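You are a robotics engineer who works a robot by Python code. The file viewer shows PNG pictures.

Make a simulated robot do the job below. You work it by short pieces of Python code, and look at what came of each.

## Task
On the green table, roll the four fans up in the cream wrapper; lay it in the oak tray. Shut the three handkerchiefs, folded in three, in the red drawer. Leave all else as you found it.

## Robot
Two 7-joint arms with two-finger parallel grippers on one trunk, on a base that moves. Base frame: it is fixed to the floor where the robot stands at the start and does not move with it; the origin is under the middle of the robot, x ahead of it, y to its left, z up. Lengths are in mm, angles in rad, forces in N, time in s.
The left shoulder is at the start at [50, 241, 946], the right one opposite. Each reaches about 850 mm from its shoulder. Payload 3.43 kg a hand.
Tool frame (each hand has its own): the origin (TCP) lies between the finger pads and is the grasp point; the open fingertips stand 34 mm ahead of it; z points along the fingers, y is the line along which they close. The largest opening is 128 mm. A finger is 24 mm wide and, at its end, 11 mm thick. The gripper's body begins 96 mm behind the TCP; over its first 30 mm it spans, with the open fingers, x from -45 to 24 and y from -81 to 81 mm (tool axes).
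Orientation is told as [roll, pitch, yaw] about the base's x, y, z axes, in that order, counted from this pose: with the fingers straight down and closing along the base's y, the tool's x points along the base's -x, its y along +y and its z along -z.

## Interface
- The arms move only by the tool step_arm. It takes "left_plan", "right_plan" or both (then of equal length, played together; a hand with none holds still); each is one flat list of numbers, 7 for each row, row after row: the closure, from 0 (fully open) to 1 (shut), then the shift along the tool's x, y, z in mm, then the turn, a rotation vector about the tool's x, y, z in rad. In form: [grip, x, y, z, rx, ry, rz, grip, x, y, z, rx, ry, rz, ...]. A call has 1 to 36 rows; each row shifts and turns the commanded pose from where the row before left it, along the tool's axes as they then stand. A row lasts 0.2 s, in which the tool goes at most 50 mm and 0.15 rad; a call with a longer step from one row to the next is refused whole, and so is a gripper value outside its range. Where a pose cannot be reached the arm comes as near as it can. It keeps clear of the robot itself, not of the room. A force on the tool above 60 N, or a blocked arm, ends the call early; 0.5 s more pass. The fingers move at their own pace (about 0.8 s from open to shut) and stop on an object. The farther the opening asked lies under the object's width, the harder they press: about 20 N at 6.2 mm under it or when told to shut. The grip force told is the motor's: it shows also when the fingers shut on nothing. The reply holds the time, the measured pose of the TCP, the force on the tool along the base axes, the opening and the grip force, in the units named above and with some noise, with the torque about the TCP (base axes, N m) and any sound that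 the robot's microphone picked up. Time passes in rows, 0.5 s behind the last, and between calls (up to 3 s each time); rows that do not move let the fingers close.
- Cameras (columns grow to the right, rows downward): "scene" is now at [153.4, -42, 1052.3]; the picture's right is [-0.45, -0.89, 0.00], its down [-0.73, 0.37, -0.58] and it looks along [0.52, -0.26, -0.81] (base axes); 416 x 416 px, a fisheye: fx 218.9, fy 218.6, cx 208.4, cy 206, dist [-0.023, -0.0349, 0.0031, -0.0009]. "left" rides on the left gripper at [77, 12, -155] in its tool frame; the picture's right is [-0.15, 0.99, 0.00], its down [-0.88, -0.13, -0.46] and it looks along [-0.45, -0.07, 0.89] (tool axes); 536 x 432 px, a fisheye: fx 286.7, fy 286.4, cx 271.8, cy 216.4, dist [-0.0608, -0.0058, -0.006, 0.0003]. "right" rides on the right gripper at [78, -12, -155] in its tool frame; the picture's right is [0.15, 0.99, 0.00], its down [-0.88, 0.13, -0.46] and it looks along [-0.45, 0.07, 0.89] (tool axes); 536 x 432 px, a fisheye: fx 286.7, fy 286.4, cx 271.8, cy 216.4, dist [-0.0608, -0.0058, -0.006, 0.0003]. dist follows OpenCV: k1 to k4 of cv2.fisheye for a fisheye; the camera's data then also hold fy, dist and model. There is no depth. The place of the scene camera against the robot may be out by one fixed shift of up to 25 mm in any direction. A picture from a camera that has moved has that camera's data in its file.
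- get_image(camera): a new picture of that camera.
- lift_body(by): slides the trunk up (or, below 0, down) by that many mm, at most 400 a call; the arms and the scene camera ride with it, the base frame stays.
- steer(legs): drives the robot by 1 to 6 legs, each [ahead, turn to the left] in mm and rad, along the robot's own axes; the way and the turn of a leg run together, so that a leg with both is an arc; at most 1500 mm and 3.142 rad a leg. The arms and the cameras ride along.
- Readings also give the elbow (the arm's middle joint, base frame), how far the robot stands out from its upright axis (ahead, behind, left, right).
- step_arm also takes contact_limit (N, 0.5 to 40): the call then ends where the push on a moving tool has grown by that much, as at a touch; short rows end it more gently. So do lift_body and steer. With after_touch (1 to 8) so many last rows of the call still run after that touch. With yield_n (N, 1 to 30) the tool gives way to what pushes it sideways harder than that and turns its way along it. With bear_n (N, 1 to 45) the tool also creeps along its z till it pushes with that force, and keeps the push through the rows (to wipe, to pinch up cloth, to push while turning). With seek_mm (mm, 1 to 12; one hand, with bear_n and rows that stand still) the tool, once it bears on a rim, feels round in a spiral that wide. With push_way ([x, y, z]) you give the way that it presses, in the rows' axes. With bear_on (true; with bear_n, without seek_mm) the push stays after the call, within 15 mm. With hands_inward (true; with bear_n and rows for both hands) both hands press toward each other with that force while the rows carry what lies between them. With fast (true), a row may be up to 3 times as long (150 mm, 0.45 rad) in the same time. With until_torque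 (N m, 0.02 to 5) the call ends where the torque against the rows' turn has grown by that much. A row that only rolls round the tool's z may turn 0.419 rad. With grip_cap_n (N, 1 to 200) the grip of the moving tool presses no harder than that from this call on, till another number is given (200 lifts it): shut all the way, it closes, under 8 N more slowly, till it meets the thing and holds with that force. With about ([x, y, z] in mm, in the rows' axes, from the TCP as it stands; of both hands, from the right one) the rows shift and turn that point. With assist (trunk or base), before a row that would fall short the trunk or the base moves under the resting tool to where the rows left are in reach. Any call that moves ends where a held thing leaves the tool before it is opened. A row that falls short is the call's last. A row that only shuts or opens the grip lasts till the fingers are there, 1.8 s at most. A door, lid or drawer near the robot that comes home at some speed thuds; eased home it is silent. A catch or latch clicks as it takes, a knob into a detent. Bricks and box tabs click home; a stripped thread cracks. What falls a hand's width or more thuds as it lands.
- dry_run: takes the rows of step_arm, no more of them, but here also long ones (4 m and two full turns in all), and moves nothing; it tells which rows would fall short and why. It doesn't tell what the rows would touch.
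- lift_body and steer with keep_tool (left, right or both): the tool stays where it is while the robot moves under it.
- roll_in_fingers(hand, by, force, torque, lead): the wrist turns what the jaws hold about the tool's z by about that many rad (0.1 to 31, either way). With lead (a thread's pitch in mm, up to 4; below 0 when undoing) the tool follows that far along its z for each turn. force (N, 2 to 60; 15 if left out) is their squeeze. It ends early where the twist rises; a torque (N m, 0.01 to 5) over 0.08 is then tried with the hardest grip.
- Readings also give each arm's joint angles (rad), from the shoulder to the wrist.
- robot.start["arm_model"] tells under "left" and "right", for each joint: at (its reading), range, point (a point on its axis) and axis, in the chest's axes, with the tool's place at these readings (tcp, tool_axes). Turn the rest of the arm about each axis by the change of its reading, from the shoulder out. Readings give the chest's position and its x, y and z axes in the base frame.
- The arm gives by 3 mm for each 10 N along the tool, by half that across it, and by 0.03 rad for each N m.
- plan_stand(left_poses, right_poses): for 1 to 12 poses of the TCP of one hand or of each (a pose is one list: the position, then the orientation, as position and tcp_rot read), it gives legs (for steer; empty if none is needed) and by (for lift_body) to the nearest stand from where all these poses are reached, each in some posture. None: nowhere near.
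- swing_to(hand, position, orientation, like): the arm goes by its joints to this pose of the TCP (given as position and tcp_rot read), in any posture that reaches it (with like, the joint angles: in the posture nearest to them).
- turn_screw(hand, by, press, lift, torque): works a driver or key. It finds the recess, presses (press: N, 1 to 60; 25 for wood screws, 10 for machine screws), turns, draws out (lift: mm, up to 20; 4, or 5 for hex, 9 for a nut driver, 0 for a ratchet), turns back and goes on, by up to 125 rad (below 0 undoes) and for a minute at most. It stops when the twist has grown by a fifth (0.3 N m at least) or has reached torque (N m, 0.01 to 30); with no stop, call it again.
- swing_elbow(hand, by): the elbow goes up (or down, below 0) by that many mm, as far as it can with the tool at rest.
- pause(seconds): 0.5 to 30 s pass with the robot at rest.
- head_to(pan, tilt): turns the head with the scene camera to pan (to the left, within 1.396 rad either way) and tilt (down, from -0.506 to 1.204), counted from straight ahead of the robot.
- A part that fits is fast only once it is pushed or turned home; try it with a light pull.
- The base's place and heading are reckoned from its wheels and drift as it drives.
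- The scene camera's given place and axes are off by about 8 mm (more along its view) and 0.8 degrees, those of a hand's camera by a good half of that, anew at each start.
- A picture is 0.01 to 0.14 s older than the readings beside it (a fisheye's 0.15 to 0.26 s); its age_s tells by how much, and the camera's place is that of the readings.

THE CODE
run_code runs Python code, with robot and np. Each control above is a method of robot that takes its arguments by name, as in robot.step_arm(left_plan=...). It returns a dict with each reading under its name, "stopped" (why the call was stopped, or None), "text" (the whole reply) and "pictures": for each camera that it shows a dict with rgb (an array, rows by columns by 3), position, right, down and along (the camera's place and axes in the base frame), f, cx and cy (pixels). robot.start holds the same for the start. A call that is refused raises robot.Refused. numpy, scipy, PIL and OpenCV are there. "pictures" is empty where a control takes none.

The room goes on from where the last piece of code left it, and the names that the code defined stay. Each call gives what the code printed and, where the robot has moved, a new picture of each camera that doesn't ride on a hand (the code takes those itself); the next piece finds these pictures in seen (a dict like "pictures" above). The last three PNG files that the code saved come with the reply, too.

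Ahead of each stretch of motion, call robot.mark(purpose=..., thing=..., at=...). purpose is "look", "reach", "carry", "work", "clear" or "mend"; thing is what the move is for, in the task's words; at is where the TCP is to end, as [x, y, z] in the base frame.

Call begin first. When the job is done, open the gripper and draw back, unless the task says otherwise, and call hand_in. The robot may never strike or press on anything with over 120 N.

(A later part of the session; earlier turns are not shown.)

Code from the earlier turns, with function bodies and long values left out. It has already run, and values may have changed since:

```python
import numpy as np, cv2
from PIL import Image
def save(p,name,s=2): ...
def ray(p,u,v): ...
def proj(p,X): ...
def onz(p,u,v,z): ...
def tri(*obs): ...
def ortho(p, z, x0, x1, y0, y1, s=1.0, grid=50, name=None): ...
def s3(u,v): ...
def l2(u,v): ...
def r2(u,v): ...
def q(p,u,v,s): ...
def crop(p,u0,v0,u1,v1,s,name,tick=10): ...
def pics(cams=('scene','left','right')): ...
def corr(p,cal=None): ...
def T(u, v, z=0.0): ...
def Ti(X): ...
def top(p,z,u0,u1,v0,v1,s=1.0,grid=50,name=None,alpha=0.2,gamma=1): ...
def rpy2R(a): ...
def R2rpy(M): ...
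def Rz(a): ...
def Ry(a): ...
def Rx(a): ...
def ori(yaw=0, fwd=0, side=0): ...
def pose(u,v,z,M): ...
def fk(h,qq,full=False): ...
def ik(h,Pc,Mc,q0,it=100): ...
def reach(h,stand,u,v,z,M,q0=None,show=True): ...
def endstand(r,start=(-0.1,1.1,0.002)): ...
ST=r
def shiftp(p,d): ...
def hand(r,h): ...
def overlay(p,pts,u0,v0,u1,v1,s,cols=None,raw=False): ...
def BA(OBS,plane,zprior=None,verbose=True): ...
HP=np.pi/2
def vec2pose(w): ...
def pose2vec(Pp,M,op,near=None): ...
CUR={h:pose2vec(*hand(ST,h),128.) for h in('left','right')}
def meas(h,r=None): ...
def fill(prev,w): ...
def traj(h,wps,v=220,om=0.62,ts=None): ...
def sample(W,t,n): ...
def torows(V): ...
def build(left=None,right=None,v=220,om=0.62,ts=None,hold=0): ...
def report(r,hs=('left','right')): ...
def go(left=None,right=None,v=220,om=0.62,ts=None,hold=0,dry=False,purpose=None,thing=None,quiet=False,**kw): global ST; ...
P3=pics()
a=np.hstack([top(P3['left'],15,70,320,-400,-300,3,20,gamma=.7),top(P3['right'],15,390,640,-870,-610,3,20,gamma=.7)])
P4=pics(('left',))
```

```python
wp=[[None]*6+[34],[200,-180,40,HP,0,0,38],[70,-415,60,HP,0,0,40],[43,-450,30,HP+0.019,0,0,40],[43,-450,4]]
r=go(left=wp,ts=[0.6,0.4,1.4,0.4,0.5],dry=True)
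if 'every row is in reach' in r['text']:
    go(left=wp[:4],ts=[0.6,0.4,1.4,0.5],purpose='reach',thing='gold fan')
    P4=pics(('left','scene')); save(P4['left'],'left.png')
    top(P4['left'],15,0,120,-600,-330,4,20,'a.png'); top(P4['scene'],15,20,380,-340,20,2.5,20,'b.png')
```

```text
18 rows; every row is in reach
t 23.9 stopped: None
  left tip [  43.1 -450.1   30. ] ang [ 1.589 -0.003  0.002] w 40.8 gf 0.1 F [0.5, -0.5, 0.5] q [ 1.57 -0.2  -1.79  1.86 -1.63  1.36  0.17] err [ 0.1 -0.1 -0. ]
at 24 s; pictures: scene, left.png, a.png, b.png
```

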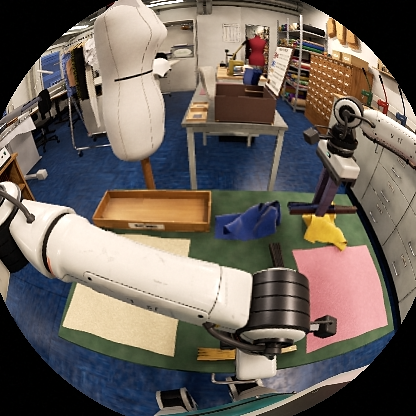

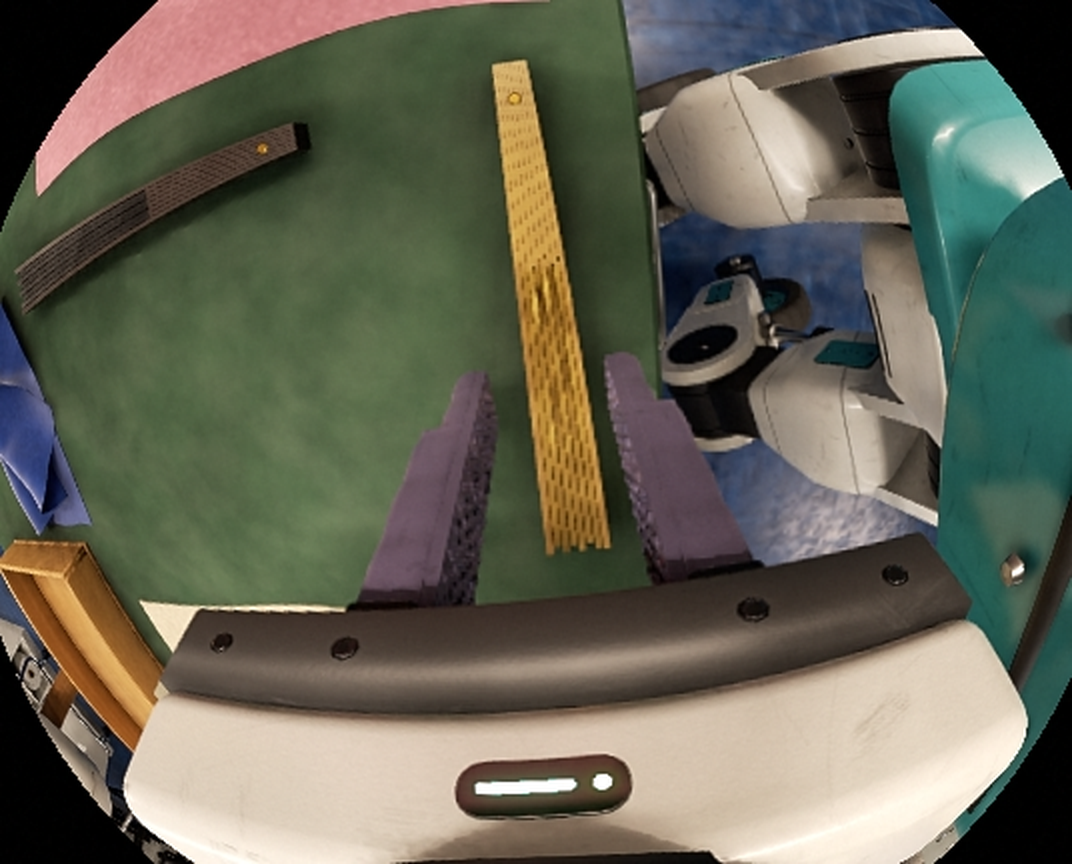

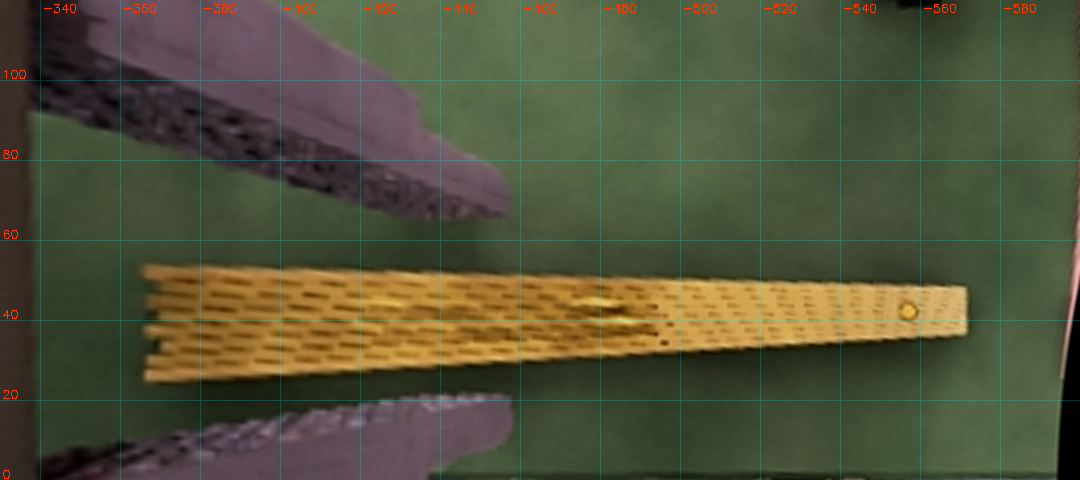

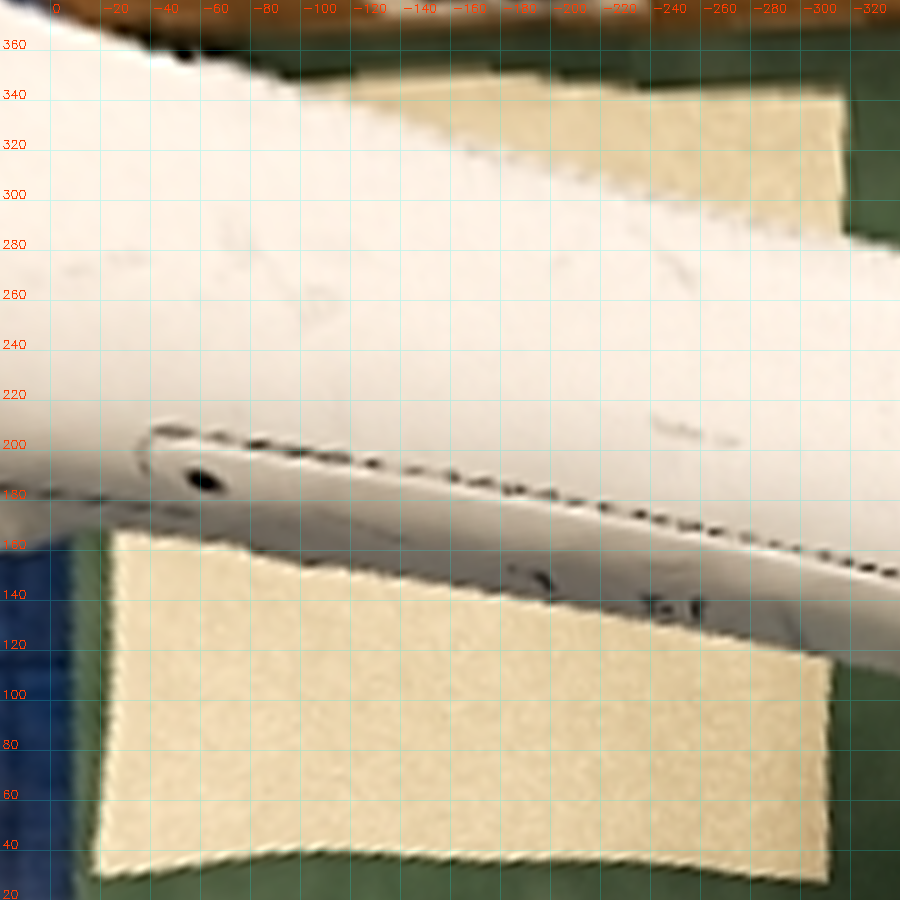

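```python
go(left=[[40.5,-454,4,HP+0.017]],v=70,purpose='reach',thing='gold fan')
r=go(left=[[None]*6+[10]],ts=[0.2],hold=2)
if 15<r['left_gripper_width']<28:
    go(left=[[50,-440,45],[152,-175,55,HP],[163,-147,28,HP],[163.5,-147,6.5]],v=[160,230,120,50],purpose='carry',thing='gold fan')
    P4=pics(('left',)); save(P4['left'],'left.png'); top(P4['left'],17,110,260,-300,-30,4,20,'a.png')
```

```text
t 24.6 stopped: None
  left tip [  39.6 -454.     3.9] ang [ 1.587 -0.005 -0.   ] w 40.8 gf 0.0 F [-0.3, -1.1, 2.4] q [ 1.52 -0.22 -1.85  1.84 -1.68  1.32  0.18] err [-0.9  0.  -0.1]
t 25.8 stopped: None
  left tip [  40.7 -453.9    4. ] ang [ 1.587 -0.004 -0.   ] w 22.8 gf 19.6 F [-1.6, -1.6, 1.0] q [ 1.52 -0.22 -1.85  1.84 -1.68  1.32  0.17] err [ 0.2  0.1 -0. ]
t 28.9 stopped: None
  left tip [ 162.8 -146.7    6.4] ang [ 1.575 -0.002 -0.   ] w 22.8 gf 20.0 F [-1.2, -0.1, 1.7] q [ 1.56  0.6  -1.86  1.77 -1.64  1.28 -0.72] err [-0.7  0.3 -0.1]
at 29 s; pictures: scene, left.png, a.png
```

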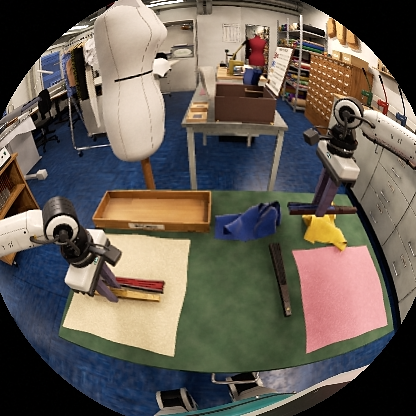

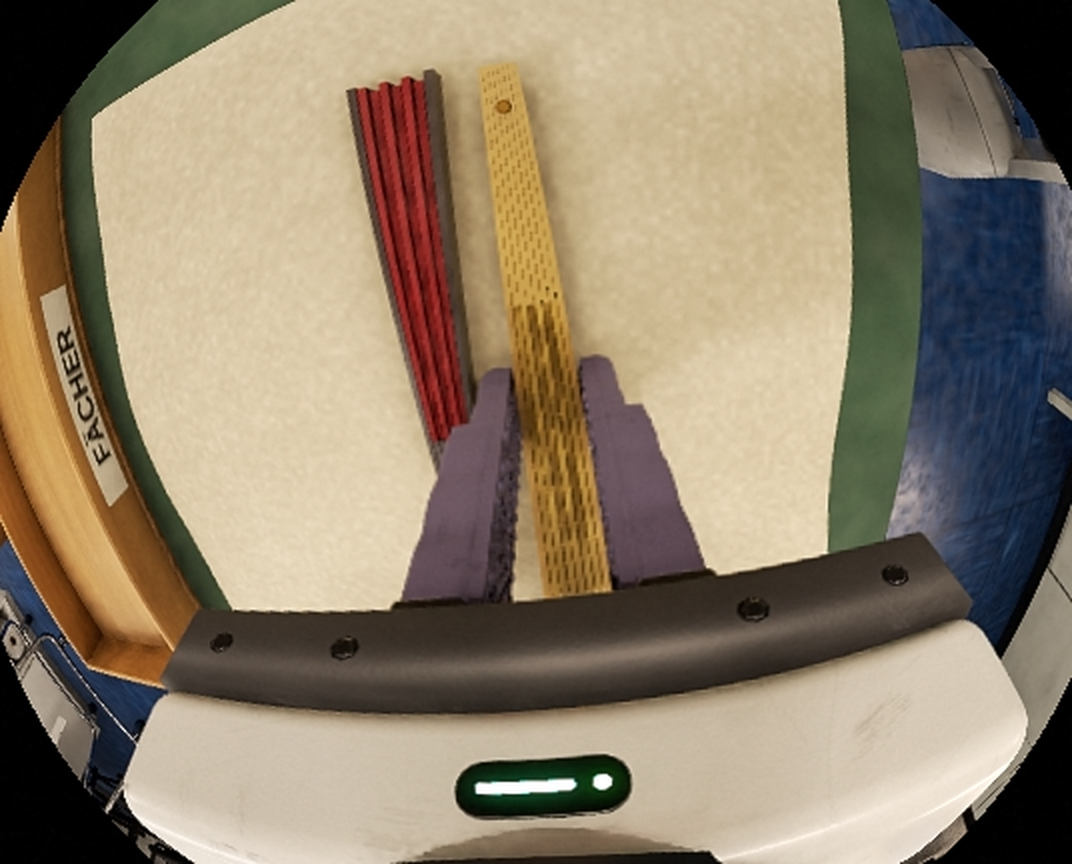

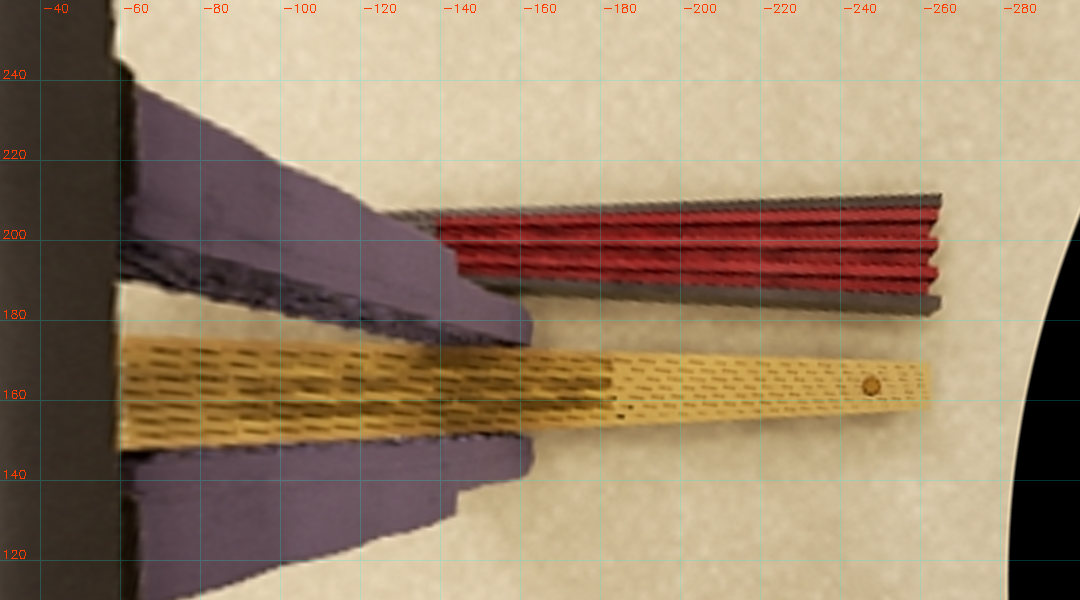

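```python
Lw=[[162,None,None,None,None,None,29],[162,-147,42,HP,0,0,29],[90,30,85,HP+1.5,0,0,40],[70,55,85,3*HP-0.1,0,0,40],[68,55,85,3*HP]]
Rw=[[350,-640,125],[335,-600,122],[200,-270,85],[165,-145,50],[163.5,-136,24]]
ts=[0.6,0.5,2.4,2.4,0.8]
r=go(left=Lw,right=Rw,ts=ts,dry=True)
```

```text
38 rows; every row is in reach
at 29 s; pictures: scene
```

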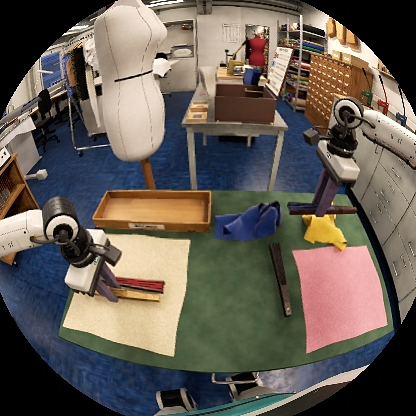

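```python
Lw=[[162,None,None,None,None,None,29],[162,-147,42,HP,0,0,29],[90,40,85,HP+1.05,0,0,40],[72,58,85,HP+1.7,0,0,40],[70,58,85,HP+1.95]]
Rw=[[353,-645,125],[335,-600,122],[205,-290,90],[166,-148,52],[163.5,-136,29]]
go(right=Rw,left=Lw,ts=[0.6,0.5,1.8,1.1,0.6],purpose='carry',thing='blue fan')
P4=pics(('right',)); save(P4['right'],'right.png'); top(P4['right'],17,110,260,-300,-30,4,20,'a.png');top(P4['right'],38,110,260,-300,-30,4,20,'b.png');
```

```text
t 34.2 stopped: None
  left tip [69.8 58.6 85.7] ang [3.518 0.004 0.001] w 38.8 gf 0.0 F [-1.0, -2.4, 2.1] q [ 1.76  1.22 -1.84  1.87 -1.54  1.46  0.67] err [-0.2  0.6  0.7]
  right tip [ 163.4 -137.6   33.1] ang [-1.572 -0.002  0.003] w 23.8 gf 20.3 F [0.2, 1.5, 0.1] q [ 1.52 -0.31 -1.77  0.95 -1.5   1.39  0.04] err [-0.1 -1.6  4.1]
at 34 s; pictures: scene, right.png, a.png, b.png
```

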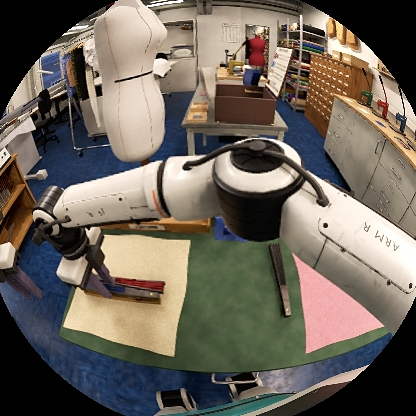

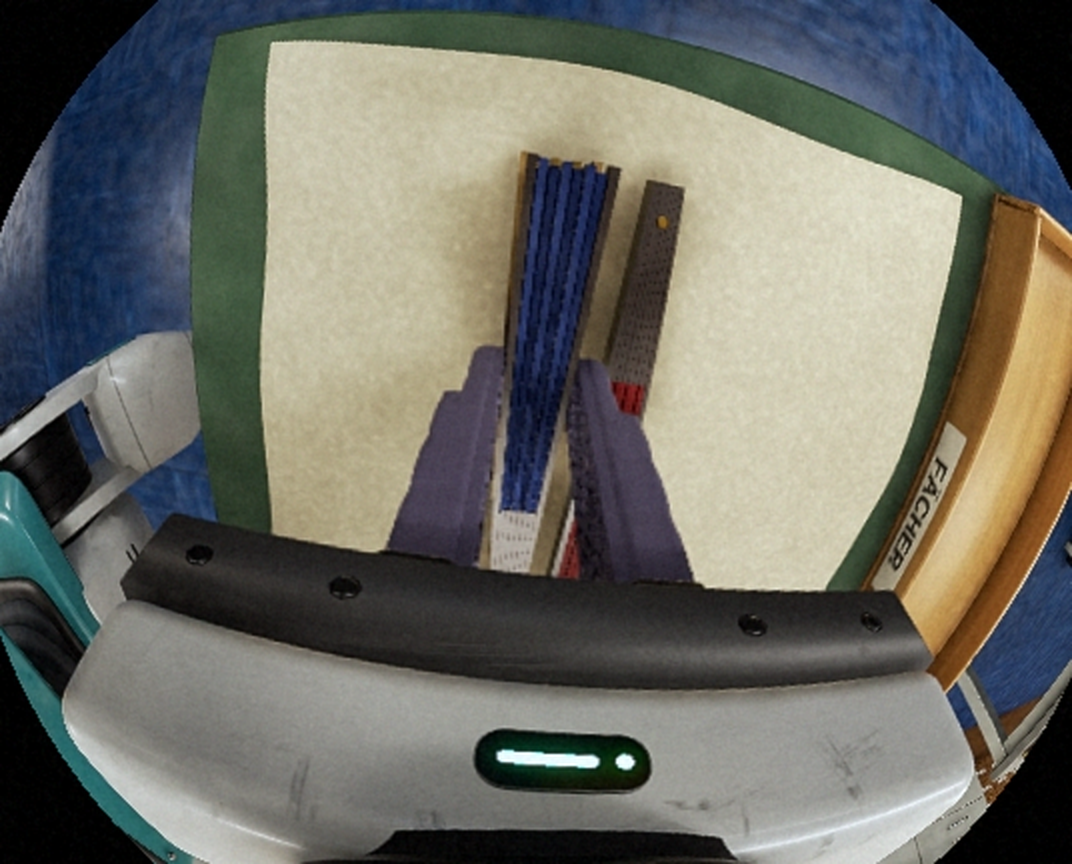

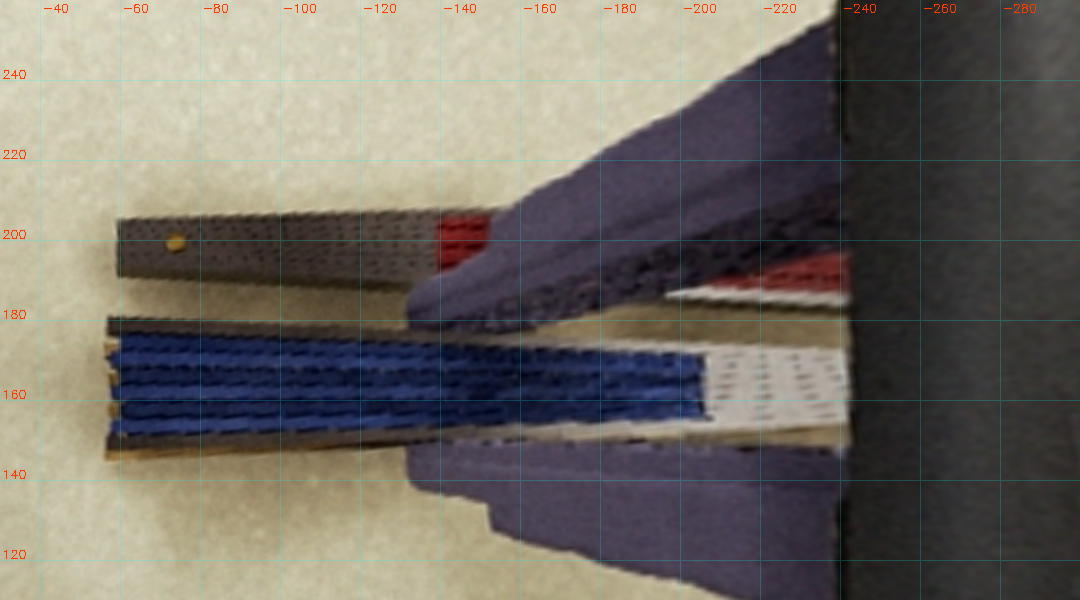

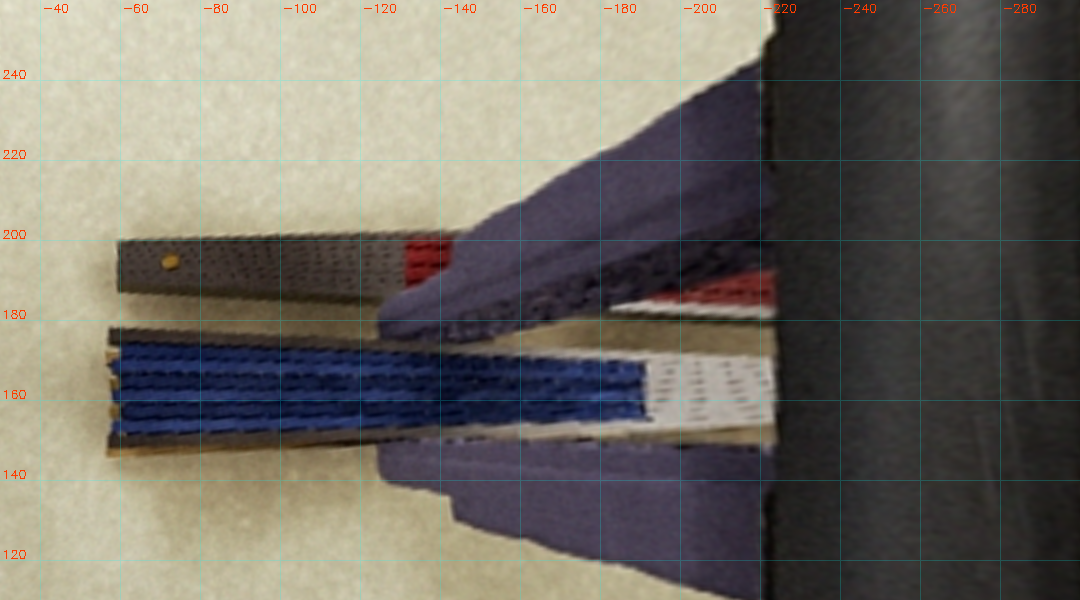

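```python
print(ST['text'])
go(right=[[162,-136,22.5]],ts=[0.4],hold=1,purpose='carry',thing='blue fan');
```

```text
time: 34.2
left_position: [559.6, 323.0, 896.8]
left_tcp_rot: [0.0, 0.004, -2.902]
left_ft_force: [-1.0, -2.4, 2.1]
left_torque: [0.48, -0.18, -0.1]
left_gripper_width: 38.8
left_finger_force: 0.0
left_joint angles: [1.756, 1.223, -1.841, 1.869, -1.541, 1.457, 0.668]
left_elbow: [279.0, 429.0, 1166.1]
right_position: [625.7, 115.8, 844.2]
right_tcp_rot: [-0.002, 0.003, -1.709]
right_ft_force: [0.2, 1.5, 0.1]
right_torque: [-0.02, 0.01, 0.1]
right_gripper_width: 23.8
right_finger_force: 20.3
right_joint angles: [1.525, -0.311, -1.77, 0.953, -1.496, 1.393, 0.035]
right_elbow: [576.0, -177.0, 1131.0]
right hand out of reach, approached as far as the arm can: row 24 (row 24: the arm would meet the robot's body; short by 5.0 mm and 0.0 rad)
left joints allow a turn about the tool's z of: [3.665, -2.269]
right joints allow a turn about the tool's z of: [0.0, -2.967]
trunk travel left (down, up): [-318.0, 83.0]
robot x, y, heading: [219.2, -122.2, 0.203]
stands out: [520.0, 280.0, 590.0, 300.0]
chest position: [218.4, -121.5, 1148.1]
chest axes: [[0.9787, 0.2051, -0.0001], [-0.2051, 0.9787, -0.0001], [0.0001, 0.0001, 1.0]]
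head pan, tilt: [-0.302, 0.752]
t 35.1 stopped: None
  right tip [ 161.8 -137.4   27. ] ang [-1.572 -0.002  0.003] w 23.8 gf 19.9 F [0.7, 0.2, 0.9] q [ 1.49 -0.31 -1.73  0.96 -1.55  1.41  0.04] err [-0.2 -1.4  4.5]
at 35 s; pictures: scene
```

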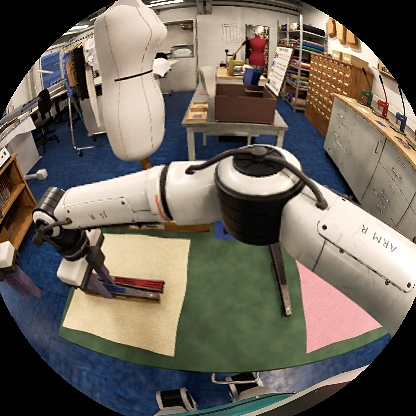

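```python
SKIP=('time','left_','right_','trunk travel','robot x','stands out','chest ','head pan','left joints allow','right joints allow')
def report(r,hs=('left','right')):
    print('t',r['time'],'stopped:',r['stopped'])
    for h in hs:
        m=meas(h,r); print(' ',h,'tip',m[:3].round(1),'ang',m[3:6].round(3),'w',m[6],'gf',r[h+'_finger_force'],'F',r[h+'_ft_force'],'q',np.round(r[h+'_joint angles'],2),'err',(m-CUR[h])[:3].round(1))
    for l in r['text'].split('\n'):
        if not l.startswith(SKIP): print('  >',l)
def sync(h): CUR[h][:6]=meas(h)[:6]
def go(left=None,right=None,v=220,om=0.62,ts=None,hold=0,dry=False,purpose=None,thing=None,quiet=False,**kw):
    global ST
    V,rows=build(left,right,v,om,ts,hold); n=len(next(iter(rows.values())))
    if dry:
        r=robot.dry_run(**{h+'_plan':[float(x) for x in rows[h][:36].ravel()] for h in rows}); print(n,'rows;',r['text']); return 'every row is in reach' in r['text']
    if purpose:
        h0=list(V)[-1]; robot.mark(purpose=purpose,thing=thing,at=[round(float(x),1) for x in vec2pose(V[h0][-1])[0]])
    for i in range(0,n,36):
        r=robot.step_arm(**{h+'_plan':[float(x) for x in rows[h][i:i+36].ravel()] for h in rows},**kw); ST=r
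        for h in V: CUR[h]=V[h][min(i+36,n)].copy()
        if r['stopped']: break
    if not quiet or r['stopped']: report(r,list(V))
    for h in V:
        m=meas(h,r)
        if r['stopped'] or kw.get('bear_n') or kw.get('yield_n') or (h+' hand out of reach') in r['text'] or np.linalg.norm((m-CUR[h])[:3])>8: sync(h)
    return r
print(ST['text'][-600:])
sync('right')
go(right=[[162,-137.4,22.5]],ts=[0.2],hold=1,purpose='carry',thing='blue fan');
```

```text
tcp_rot: [-0.002, 0.003, -1.709]
right_ft_force: [0.7, 0.2, 0.9]
right_torque: [0.09, 0.11, 0.09]
right_gripper_width: 23.8
right_finger_force: 19.9
right_joint angles: [1.491, -0.307, -1.73, 0.955, -1.553, 1.414, 0.04]
right_elbow: [576.0, -178.0, 1120.0]
right joints allow a turn about the tool's z of: [2.967, -2.967]
trunk travel left (down, up): [-318.0, 83.0]
robot x, y, heading: [219.2, -122.3, 0.203]
stands out: [520.0, 280.0, 590.0, 300.0]
chest position: [218.4, -121.5, 1146.0]
chest axes: [[0.9787, 0.2051, 0.0], [-0.2051, 0.9787, 0.0], [0.0, 0.0, 1.0]]
head pan, tilt: [-0.302, 0.752]
t 35.5 stopped: None
  right tip [ 162.3 -137.4   23. ] ang [-1.572 -0.002  0.002] w 23.8 gf 19.9 F [-1.1, 1.1, 1.6] q [ 1.48 -0.31 -1.74  0.95 -1.56  1.41  0.04] err [0.3 0.  0.5]
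at 36 s; pictures: scene
```

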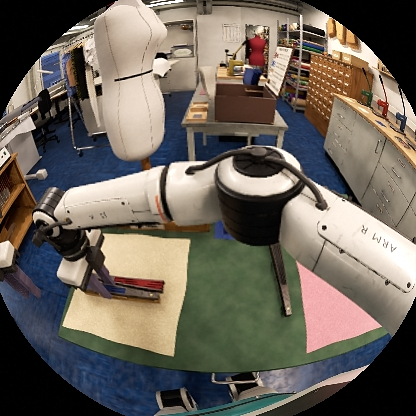

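```python
Rw=[[None]*6+[32],[164,-142,58,-HP,0,0,34],[235,-500,75,-0.25,0,0,42],[247,-554,32,0.04,0,0,42]]
Lw=[[None]*7,[69,57,85,HP+2.05],[58,45,80,3*HP-0.15],[55,42,78,3*HP]]
ts=[0.6,0.4,2.3,0.7]
if go(left=Lw,right=Rw,ts=ts,dry=True):
    go(left=Lw,right=Rw,ts=ts,purpose='reach',thing='dark fan')
    P4=pics(); save(P4['left'],'left.png')
    top(P4['right'],14,110,360,-600,-510,4,20,'a.png',gamma=.7); top(P4['scene'],30,20,380,-340,20,2.5,20,'b.png')
```

```text
21 rows; every row is in reach
t 40.4 stopped: None
  left tip [54.3 42.6 78.3] ang [ 4.71  -0.002  0.   ] w 38.8 gf 0.0 F [-2.3, -1.9, 2.4] q [ 1.75  1.25 -1.86  1.96 -1.56  1.44  1.92] err [-0.7  0.6  0.3]
  right tip [ 247.9 -554.7   32.5] ang [ 0.041 -0.     0.   ] w 40.8 gf 0.1 F [-0.4, 0.8, 0.0] q [ 1.55  1.09 -1.78  2.08 -1.69  1.38 -1.85] err [ 0.9 -0.7  0.5]
at 40 s; pictures: scene, left.png, a.png, b.png
```

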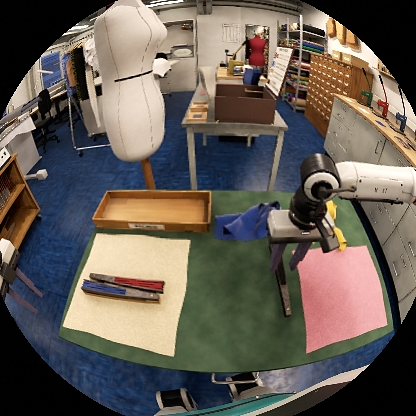

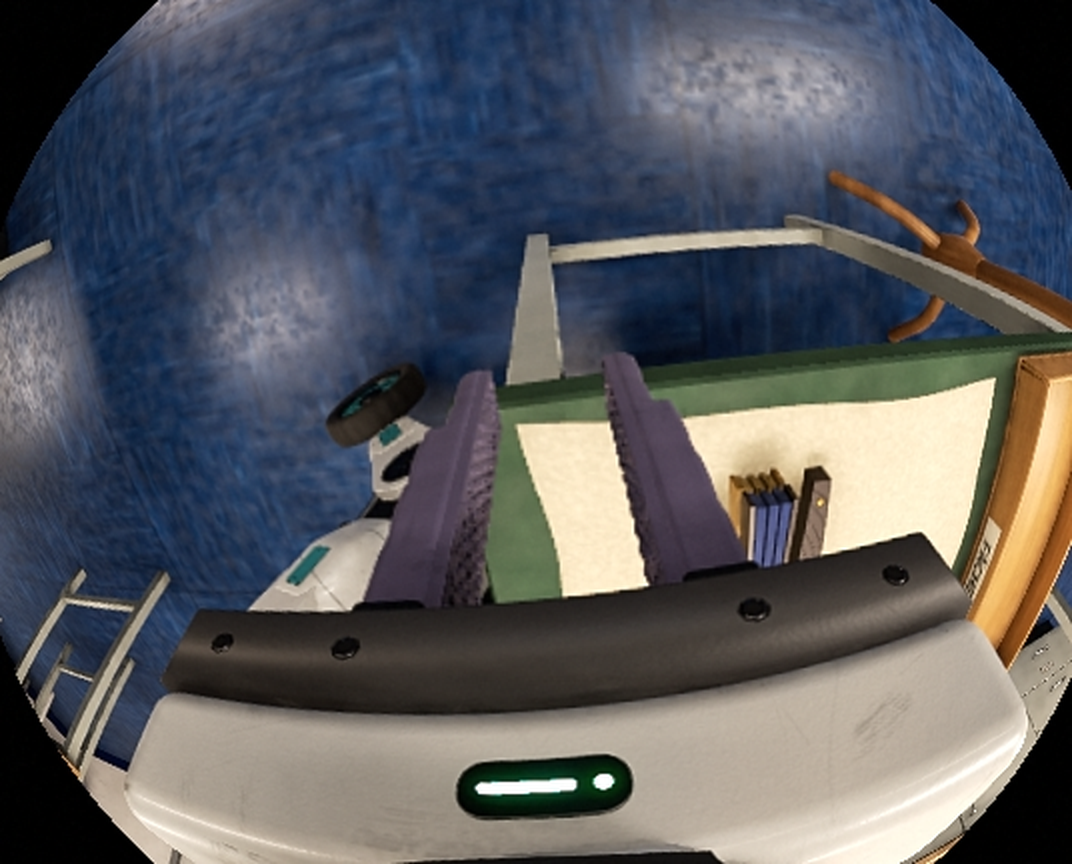

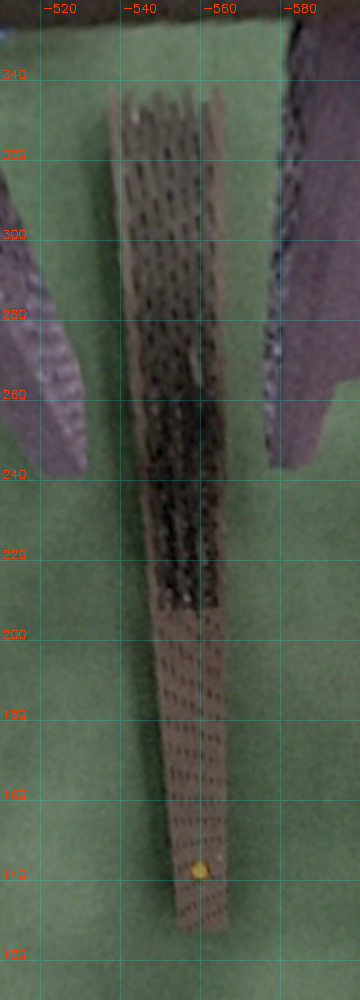

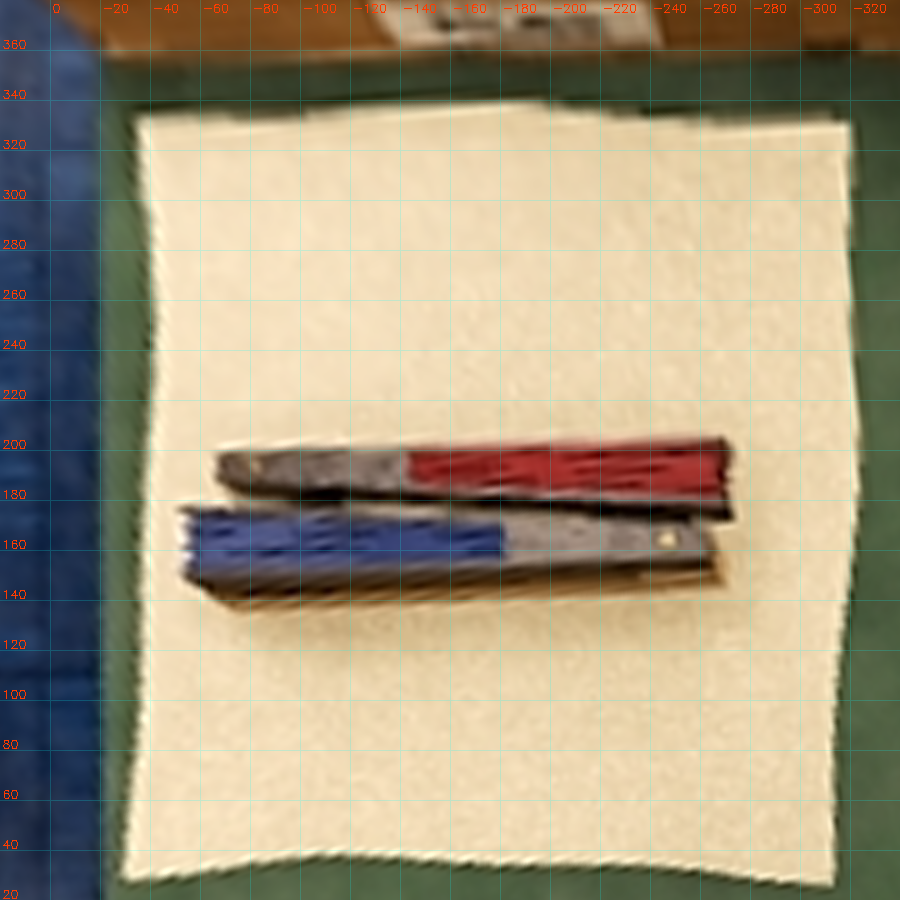

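```python
go(right=[[247.5,-555.6,4,0.04]],v=70,purpose='reach',thing='dark fan')
r=go(right=[[None]*6+[10]],ts=[0.2],hold=2)
if 15<r['right_gripper_width']<28:
    go(right=[[246,-545,45,-0.05],[205,-230,68,-HP+0.1],[199.5,-177,45,-HP],[199,-177,21]],v=[160,230,120,50],purpose='carry',thing='dark fan')
    P4=pics(('right',)); save(P4['right'],'right.png'); top(P4['right'],32,110,260,-300,-30,4,20,'a.png')
```

```text
t 41.5 stopped: None
  right tip [ 248.8 -555.5    4.8] ang [ 0.039  0.    -0.002] w 40.8 gf 0.0 F [0.3, 0.5, 0.3] q [ 1.52  1.08 -1.83  2.05 -1.74  1.31 -1.84] err [1.3 0.1 0.8]
t 42.6 stopped: None
  right tip [ 248.8 -555.4    5. ] ang [ 0.039  0.    -0.002] w 23.1 gf 20.0 F [0.3, 0.4, 0.3] q [ 1.52  1.08 -1.83  2.05 -1.74  1.31 -1.84] err [1.3 0.2 1. ]
t 46.8 stopped: None
  right tip [ 199.9 -177.    22.8] ang [-1.568 -0.     0.   ] w 23.1 gf 20.2 F [0.8, 0.4, 3.1] q [ 1.48 -0.16 -1.7   1.07 -1.6   1.42  0.  ] err [0.9 0.  1.8]
at 47 s; pictures: scene, right.png, a.png
```

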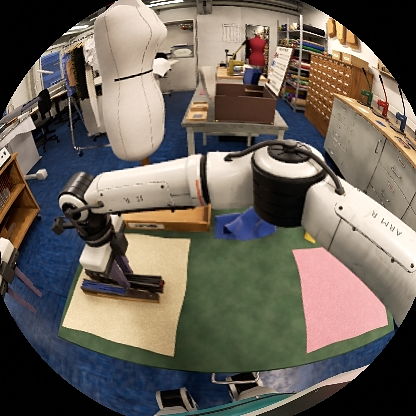

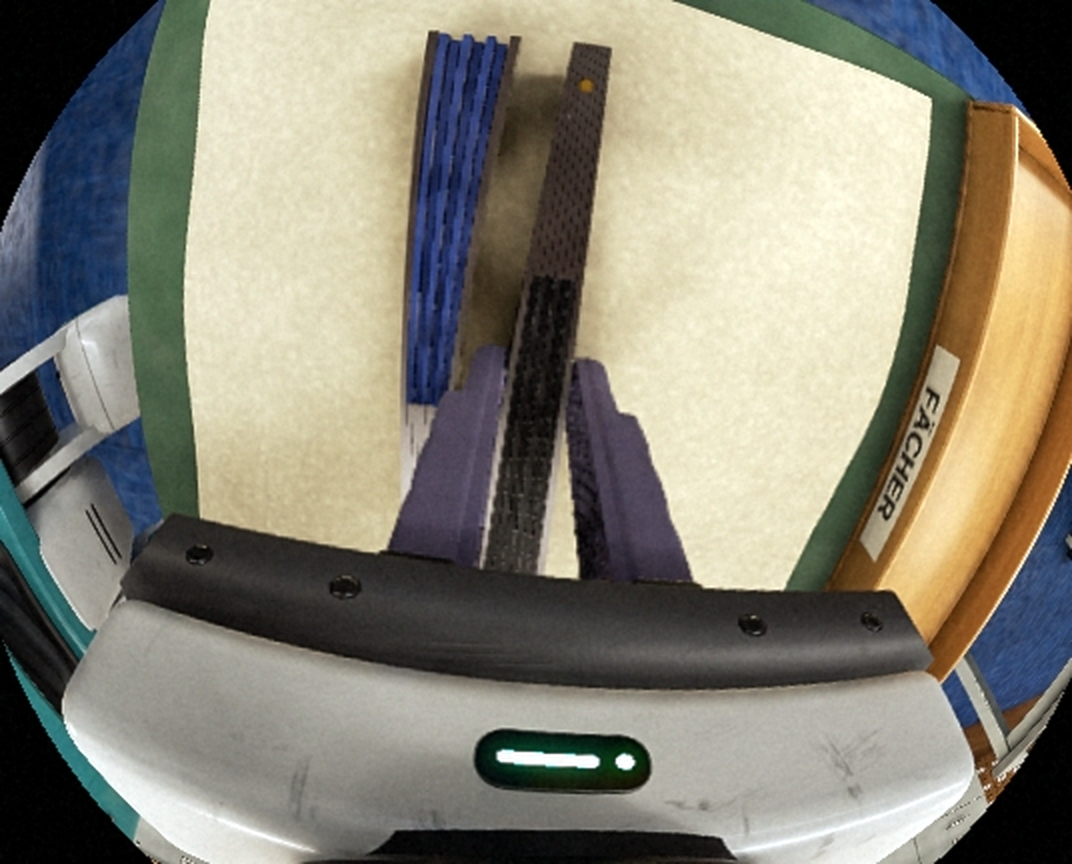

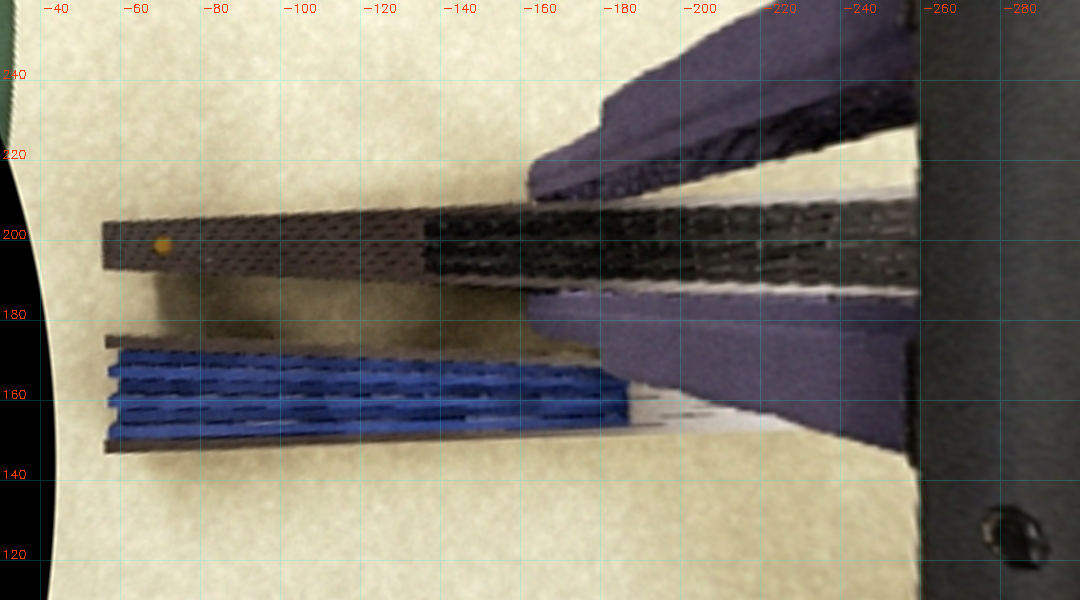

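```python
go(right=[[None]*6+[30],[198,-175,42,-HP,0,0,32],[180,-163,44,-HP+0.035,0,0,78],[179.5,-161,6,-HP+0.035,0,0,78]],ts=[0.5,0.4,0.6,0.6],purpose='reach',thing='four fans')
go(right=[[None]*6+[39]],ts=[1.2],hold=1,purpose='work',thing='four fans')
P4=pics(('right',)); save(P4['right'],'right.png'); top(P4['right'],32,110,260,-300,-30,4,20,'a.png');
```

```text
t 49.5 stopped: None
  right tip [ 179.9 -161.3    5.2] ang [-1.533  0.002  0.   ] w 78.2 gf 0.1 F [-0.1, 0.3, 2.1] q [ 1.44 -0.22 -1.72  1.03 -1.61  1.4  -0.  ] err [ 0.4 -0.3 -0.8]
t 51.6 stopped: None
  right tip [ 179.8 -161.4    5.2] ang [-1.531 -0.     0.   ] w 42.8 gf 7.9 F [0.0, 0.5, 2.1] q [ 1.44 -0.22 -1.72  1.03 -1.61  1.4  -0.  ] err [ 0.3 -0.4 -0.8]
at 52 s; pictures: scene, right.png, a.png
```

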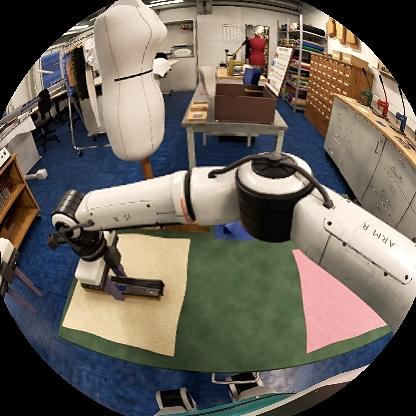

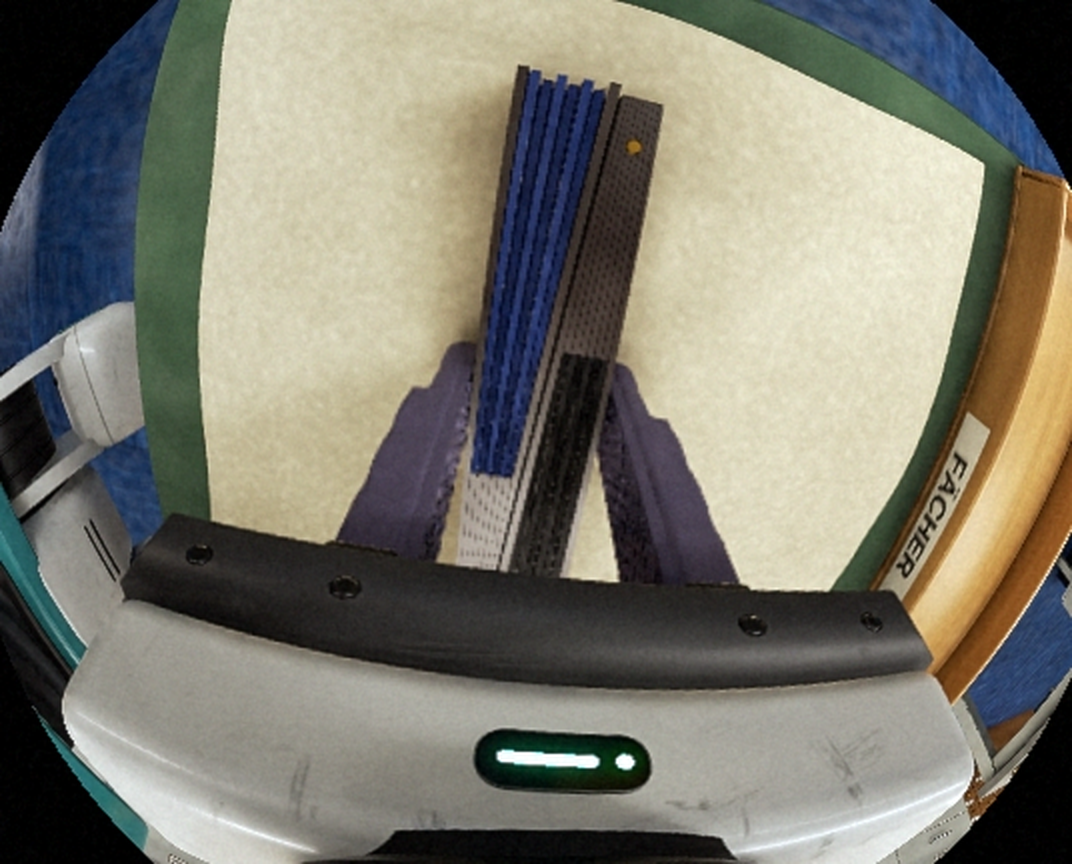

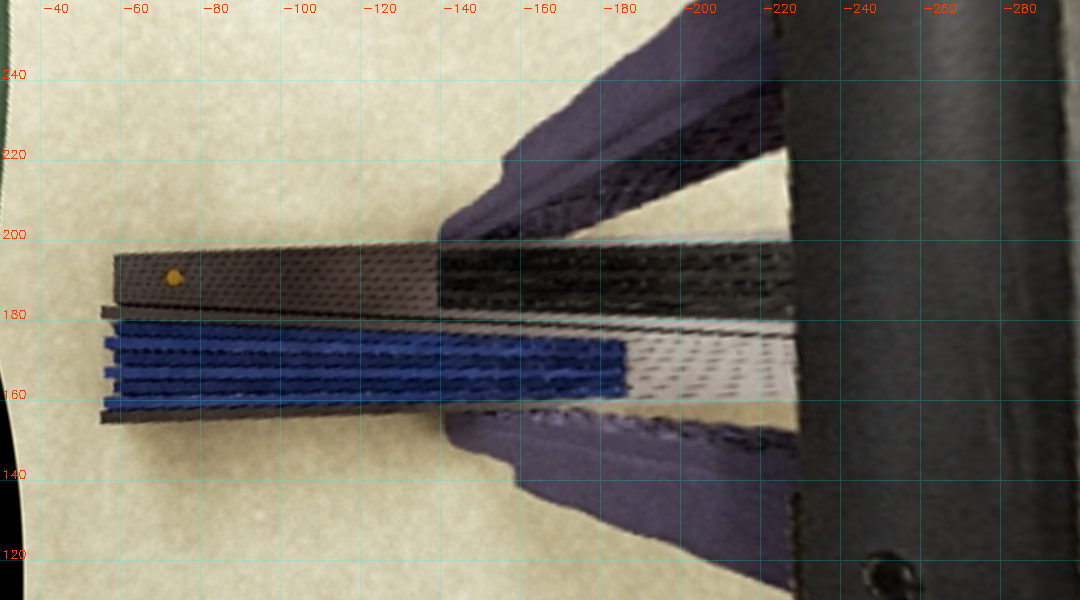

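```python
sync('left');sync('right')
Rw=[[None]*6+[54],[176,-165,48,-HP,0,0,54],[85,-245,45,-HP,0,0,38],[62,-258,14,-HP,0,0,34]]
Lw=[[None]*7,[54,40,78],[60,-40,45,3*HP,0,0,36],[65,-56,14,3*HP,0,0,34]]
ts=[0.5,0.5,0.9,0.6]
if go(left=Lw,right=Rw,ts=ts,dry=True):
    go(left=Lw,right=Rw,ts=ts,purpose='reach',thing='cream wrapper')
    P4=pics(); save(P4['left'],'left.png'); save(P4['right'],'right.png')
    a=np.hstack([top(P4['left'],1,0,220,-150,10,3,20),top(P4['right'],1,0,220,-330,-100,3,20)]); Image.fromarray(a).save('a.png')
```

```text
13 rows; every row is in reach
t 54.9 stopped: None
  left tip [ 65.7 -56.4  14.2] ang [ 4.718 -0.002  0.004] w 35.7 gf 0.0 F [-1.6, -0.2, 0.9] q [ 1.62  1.03 -1.94  2.08 -1.7   1.28  2.29] err [ 0.7 -0.4  0.2]
  right tip [  61.2 -258.1   14. ] ang [-1.572  0.003 -0.   ] w 35.0 gf 0.1 F [0.7, 1.6, 1.8] q [ 1.49 -0.   -1.78  1.78 -1.7   1.39  0.58] err [-0.8 -0.1 -0. ]
at 55 s; pictures: scene, left.png, right.png, a.png
```

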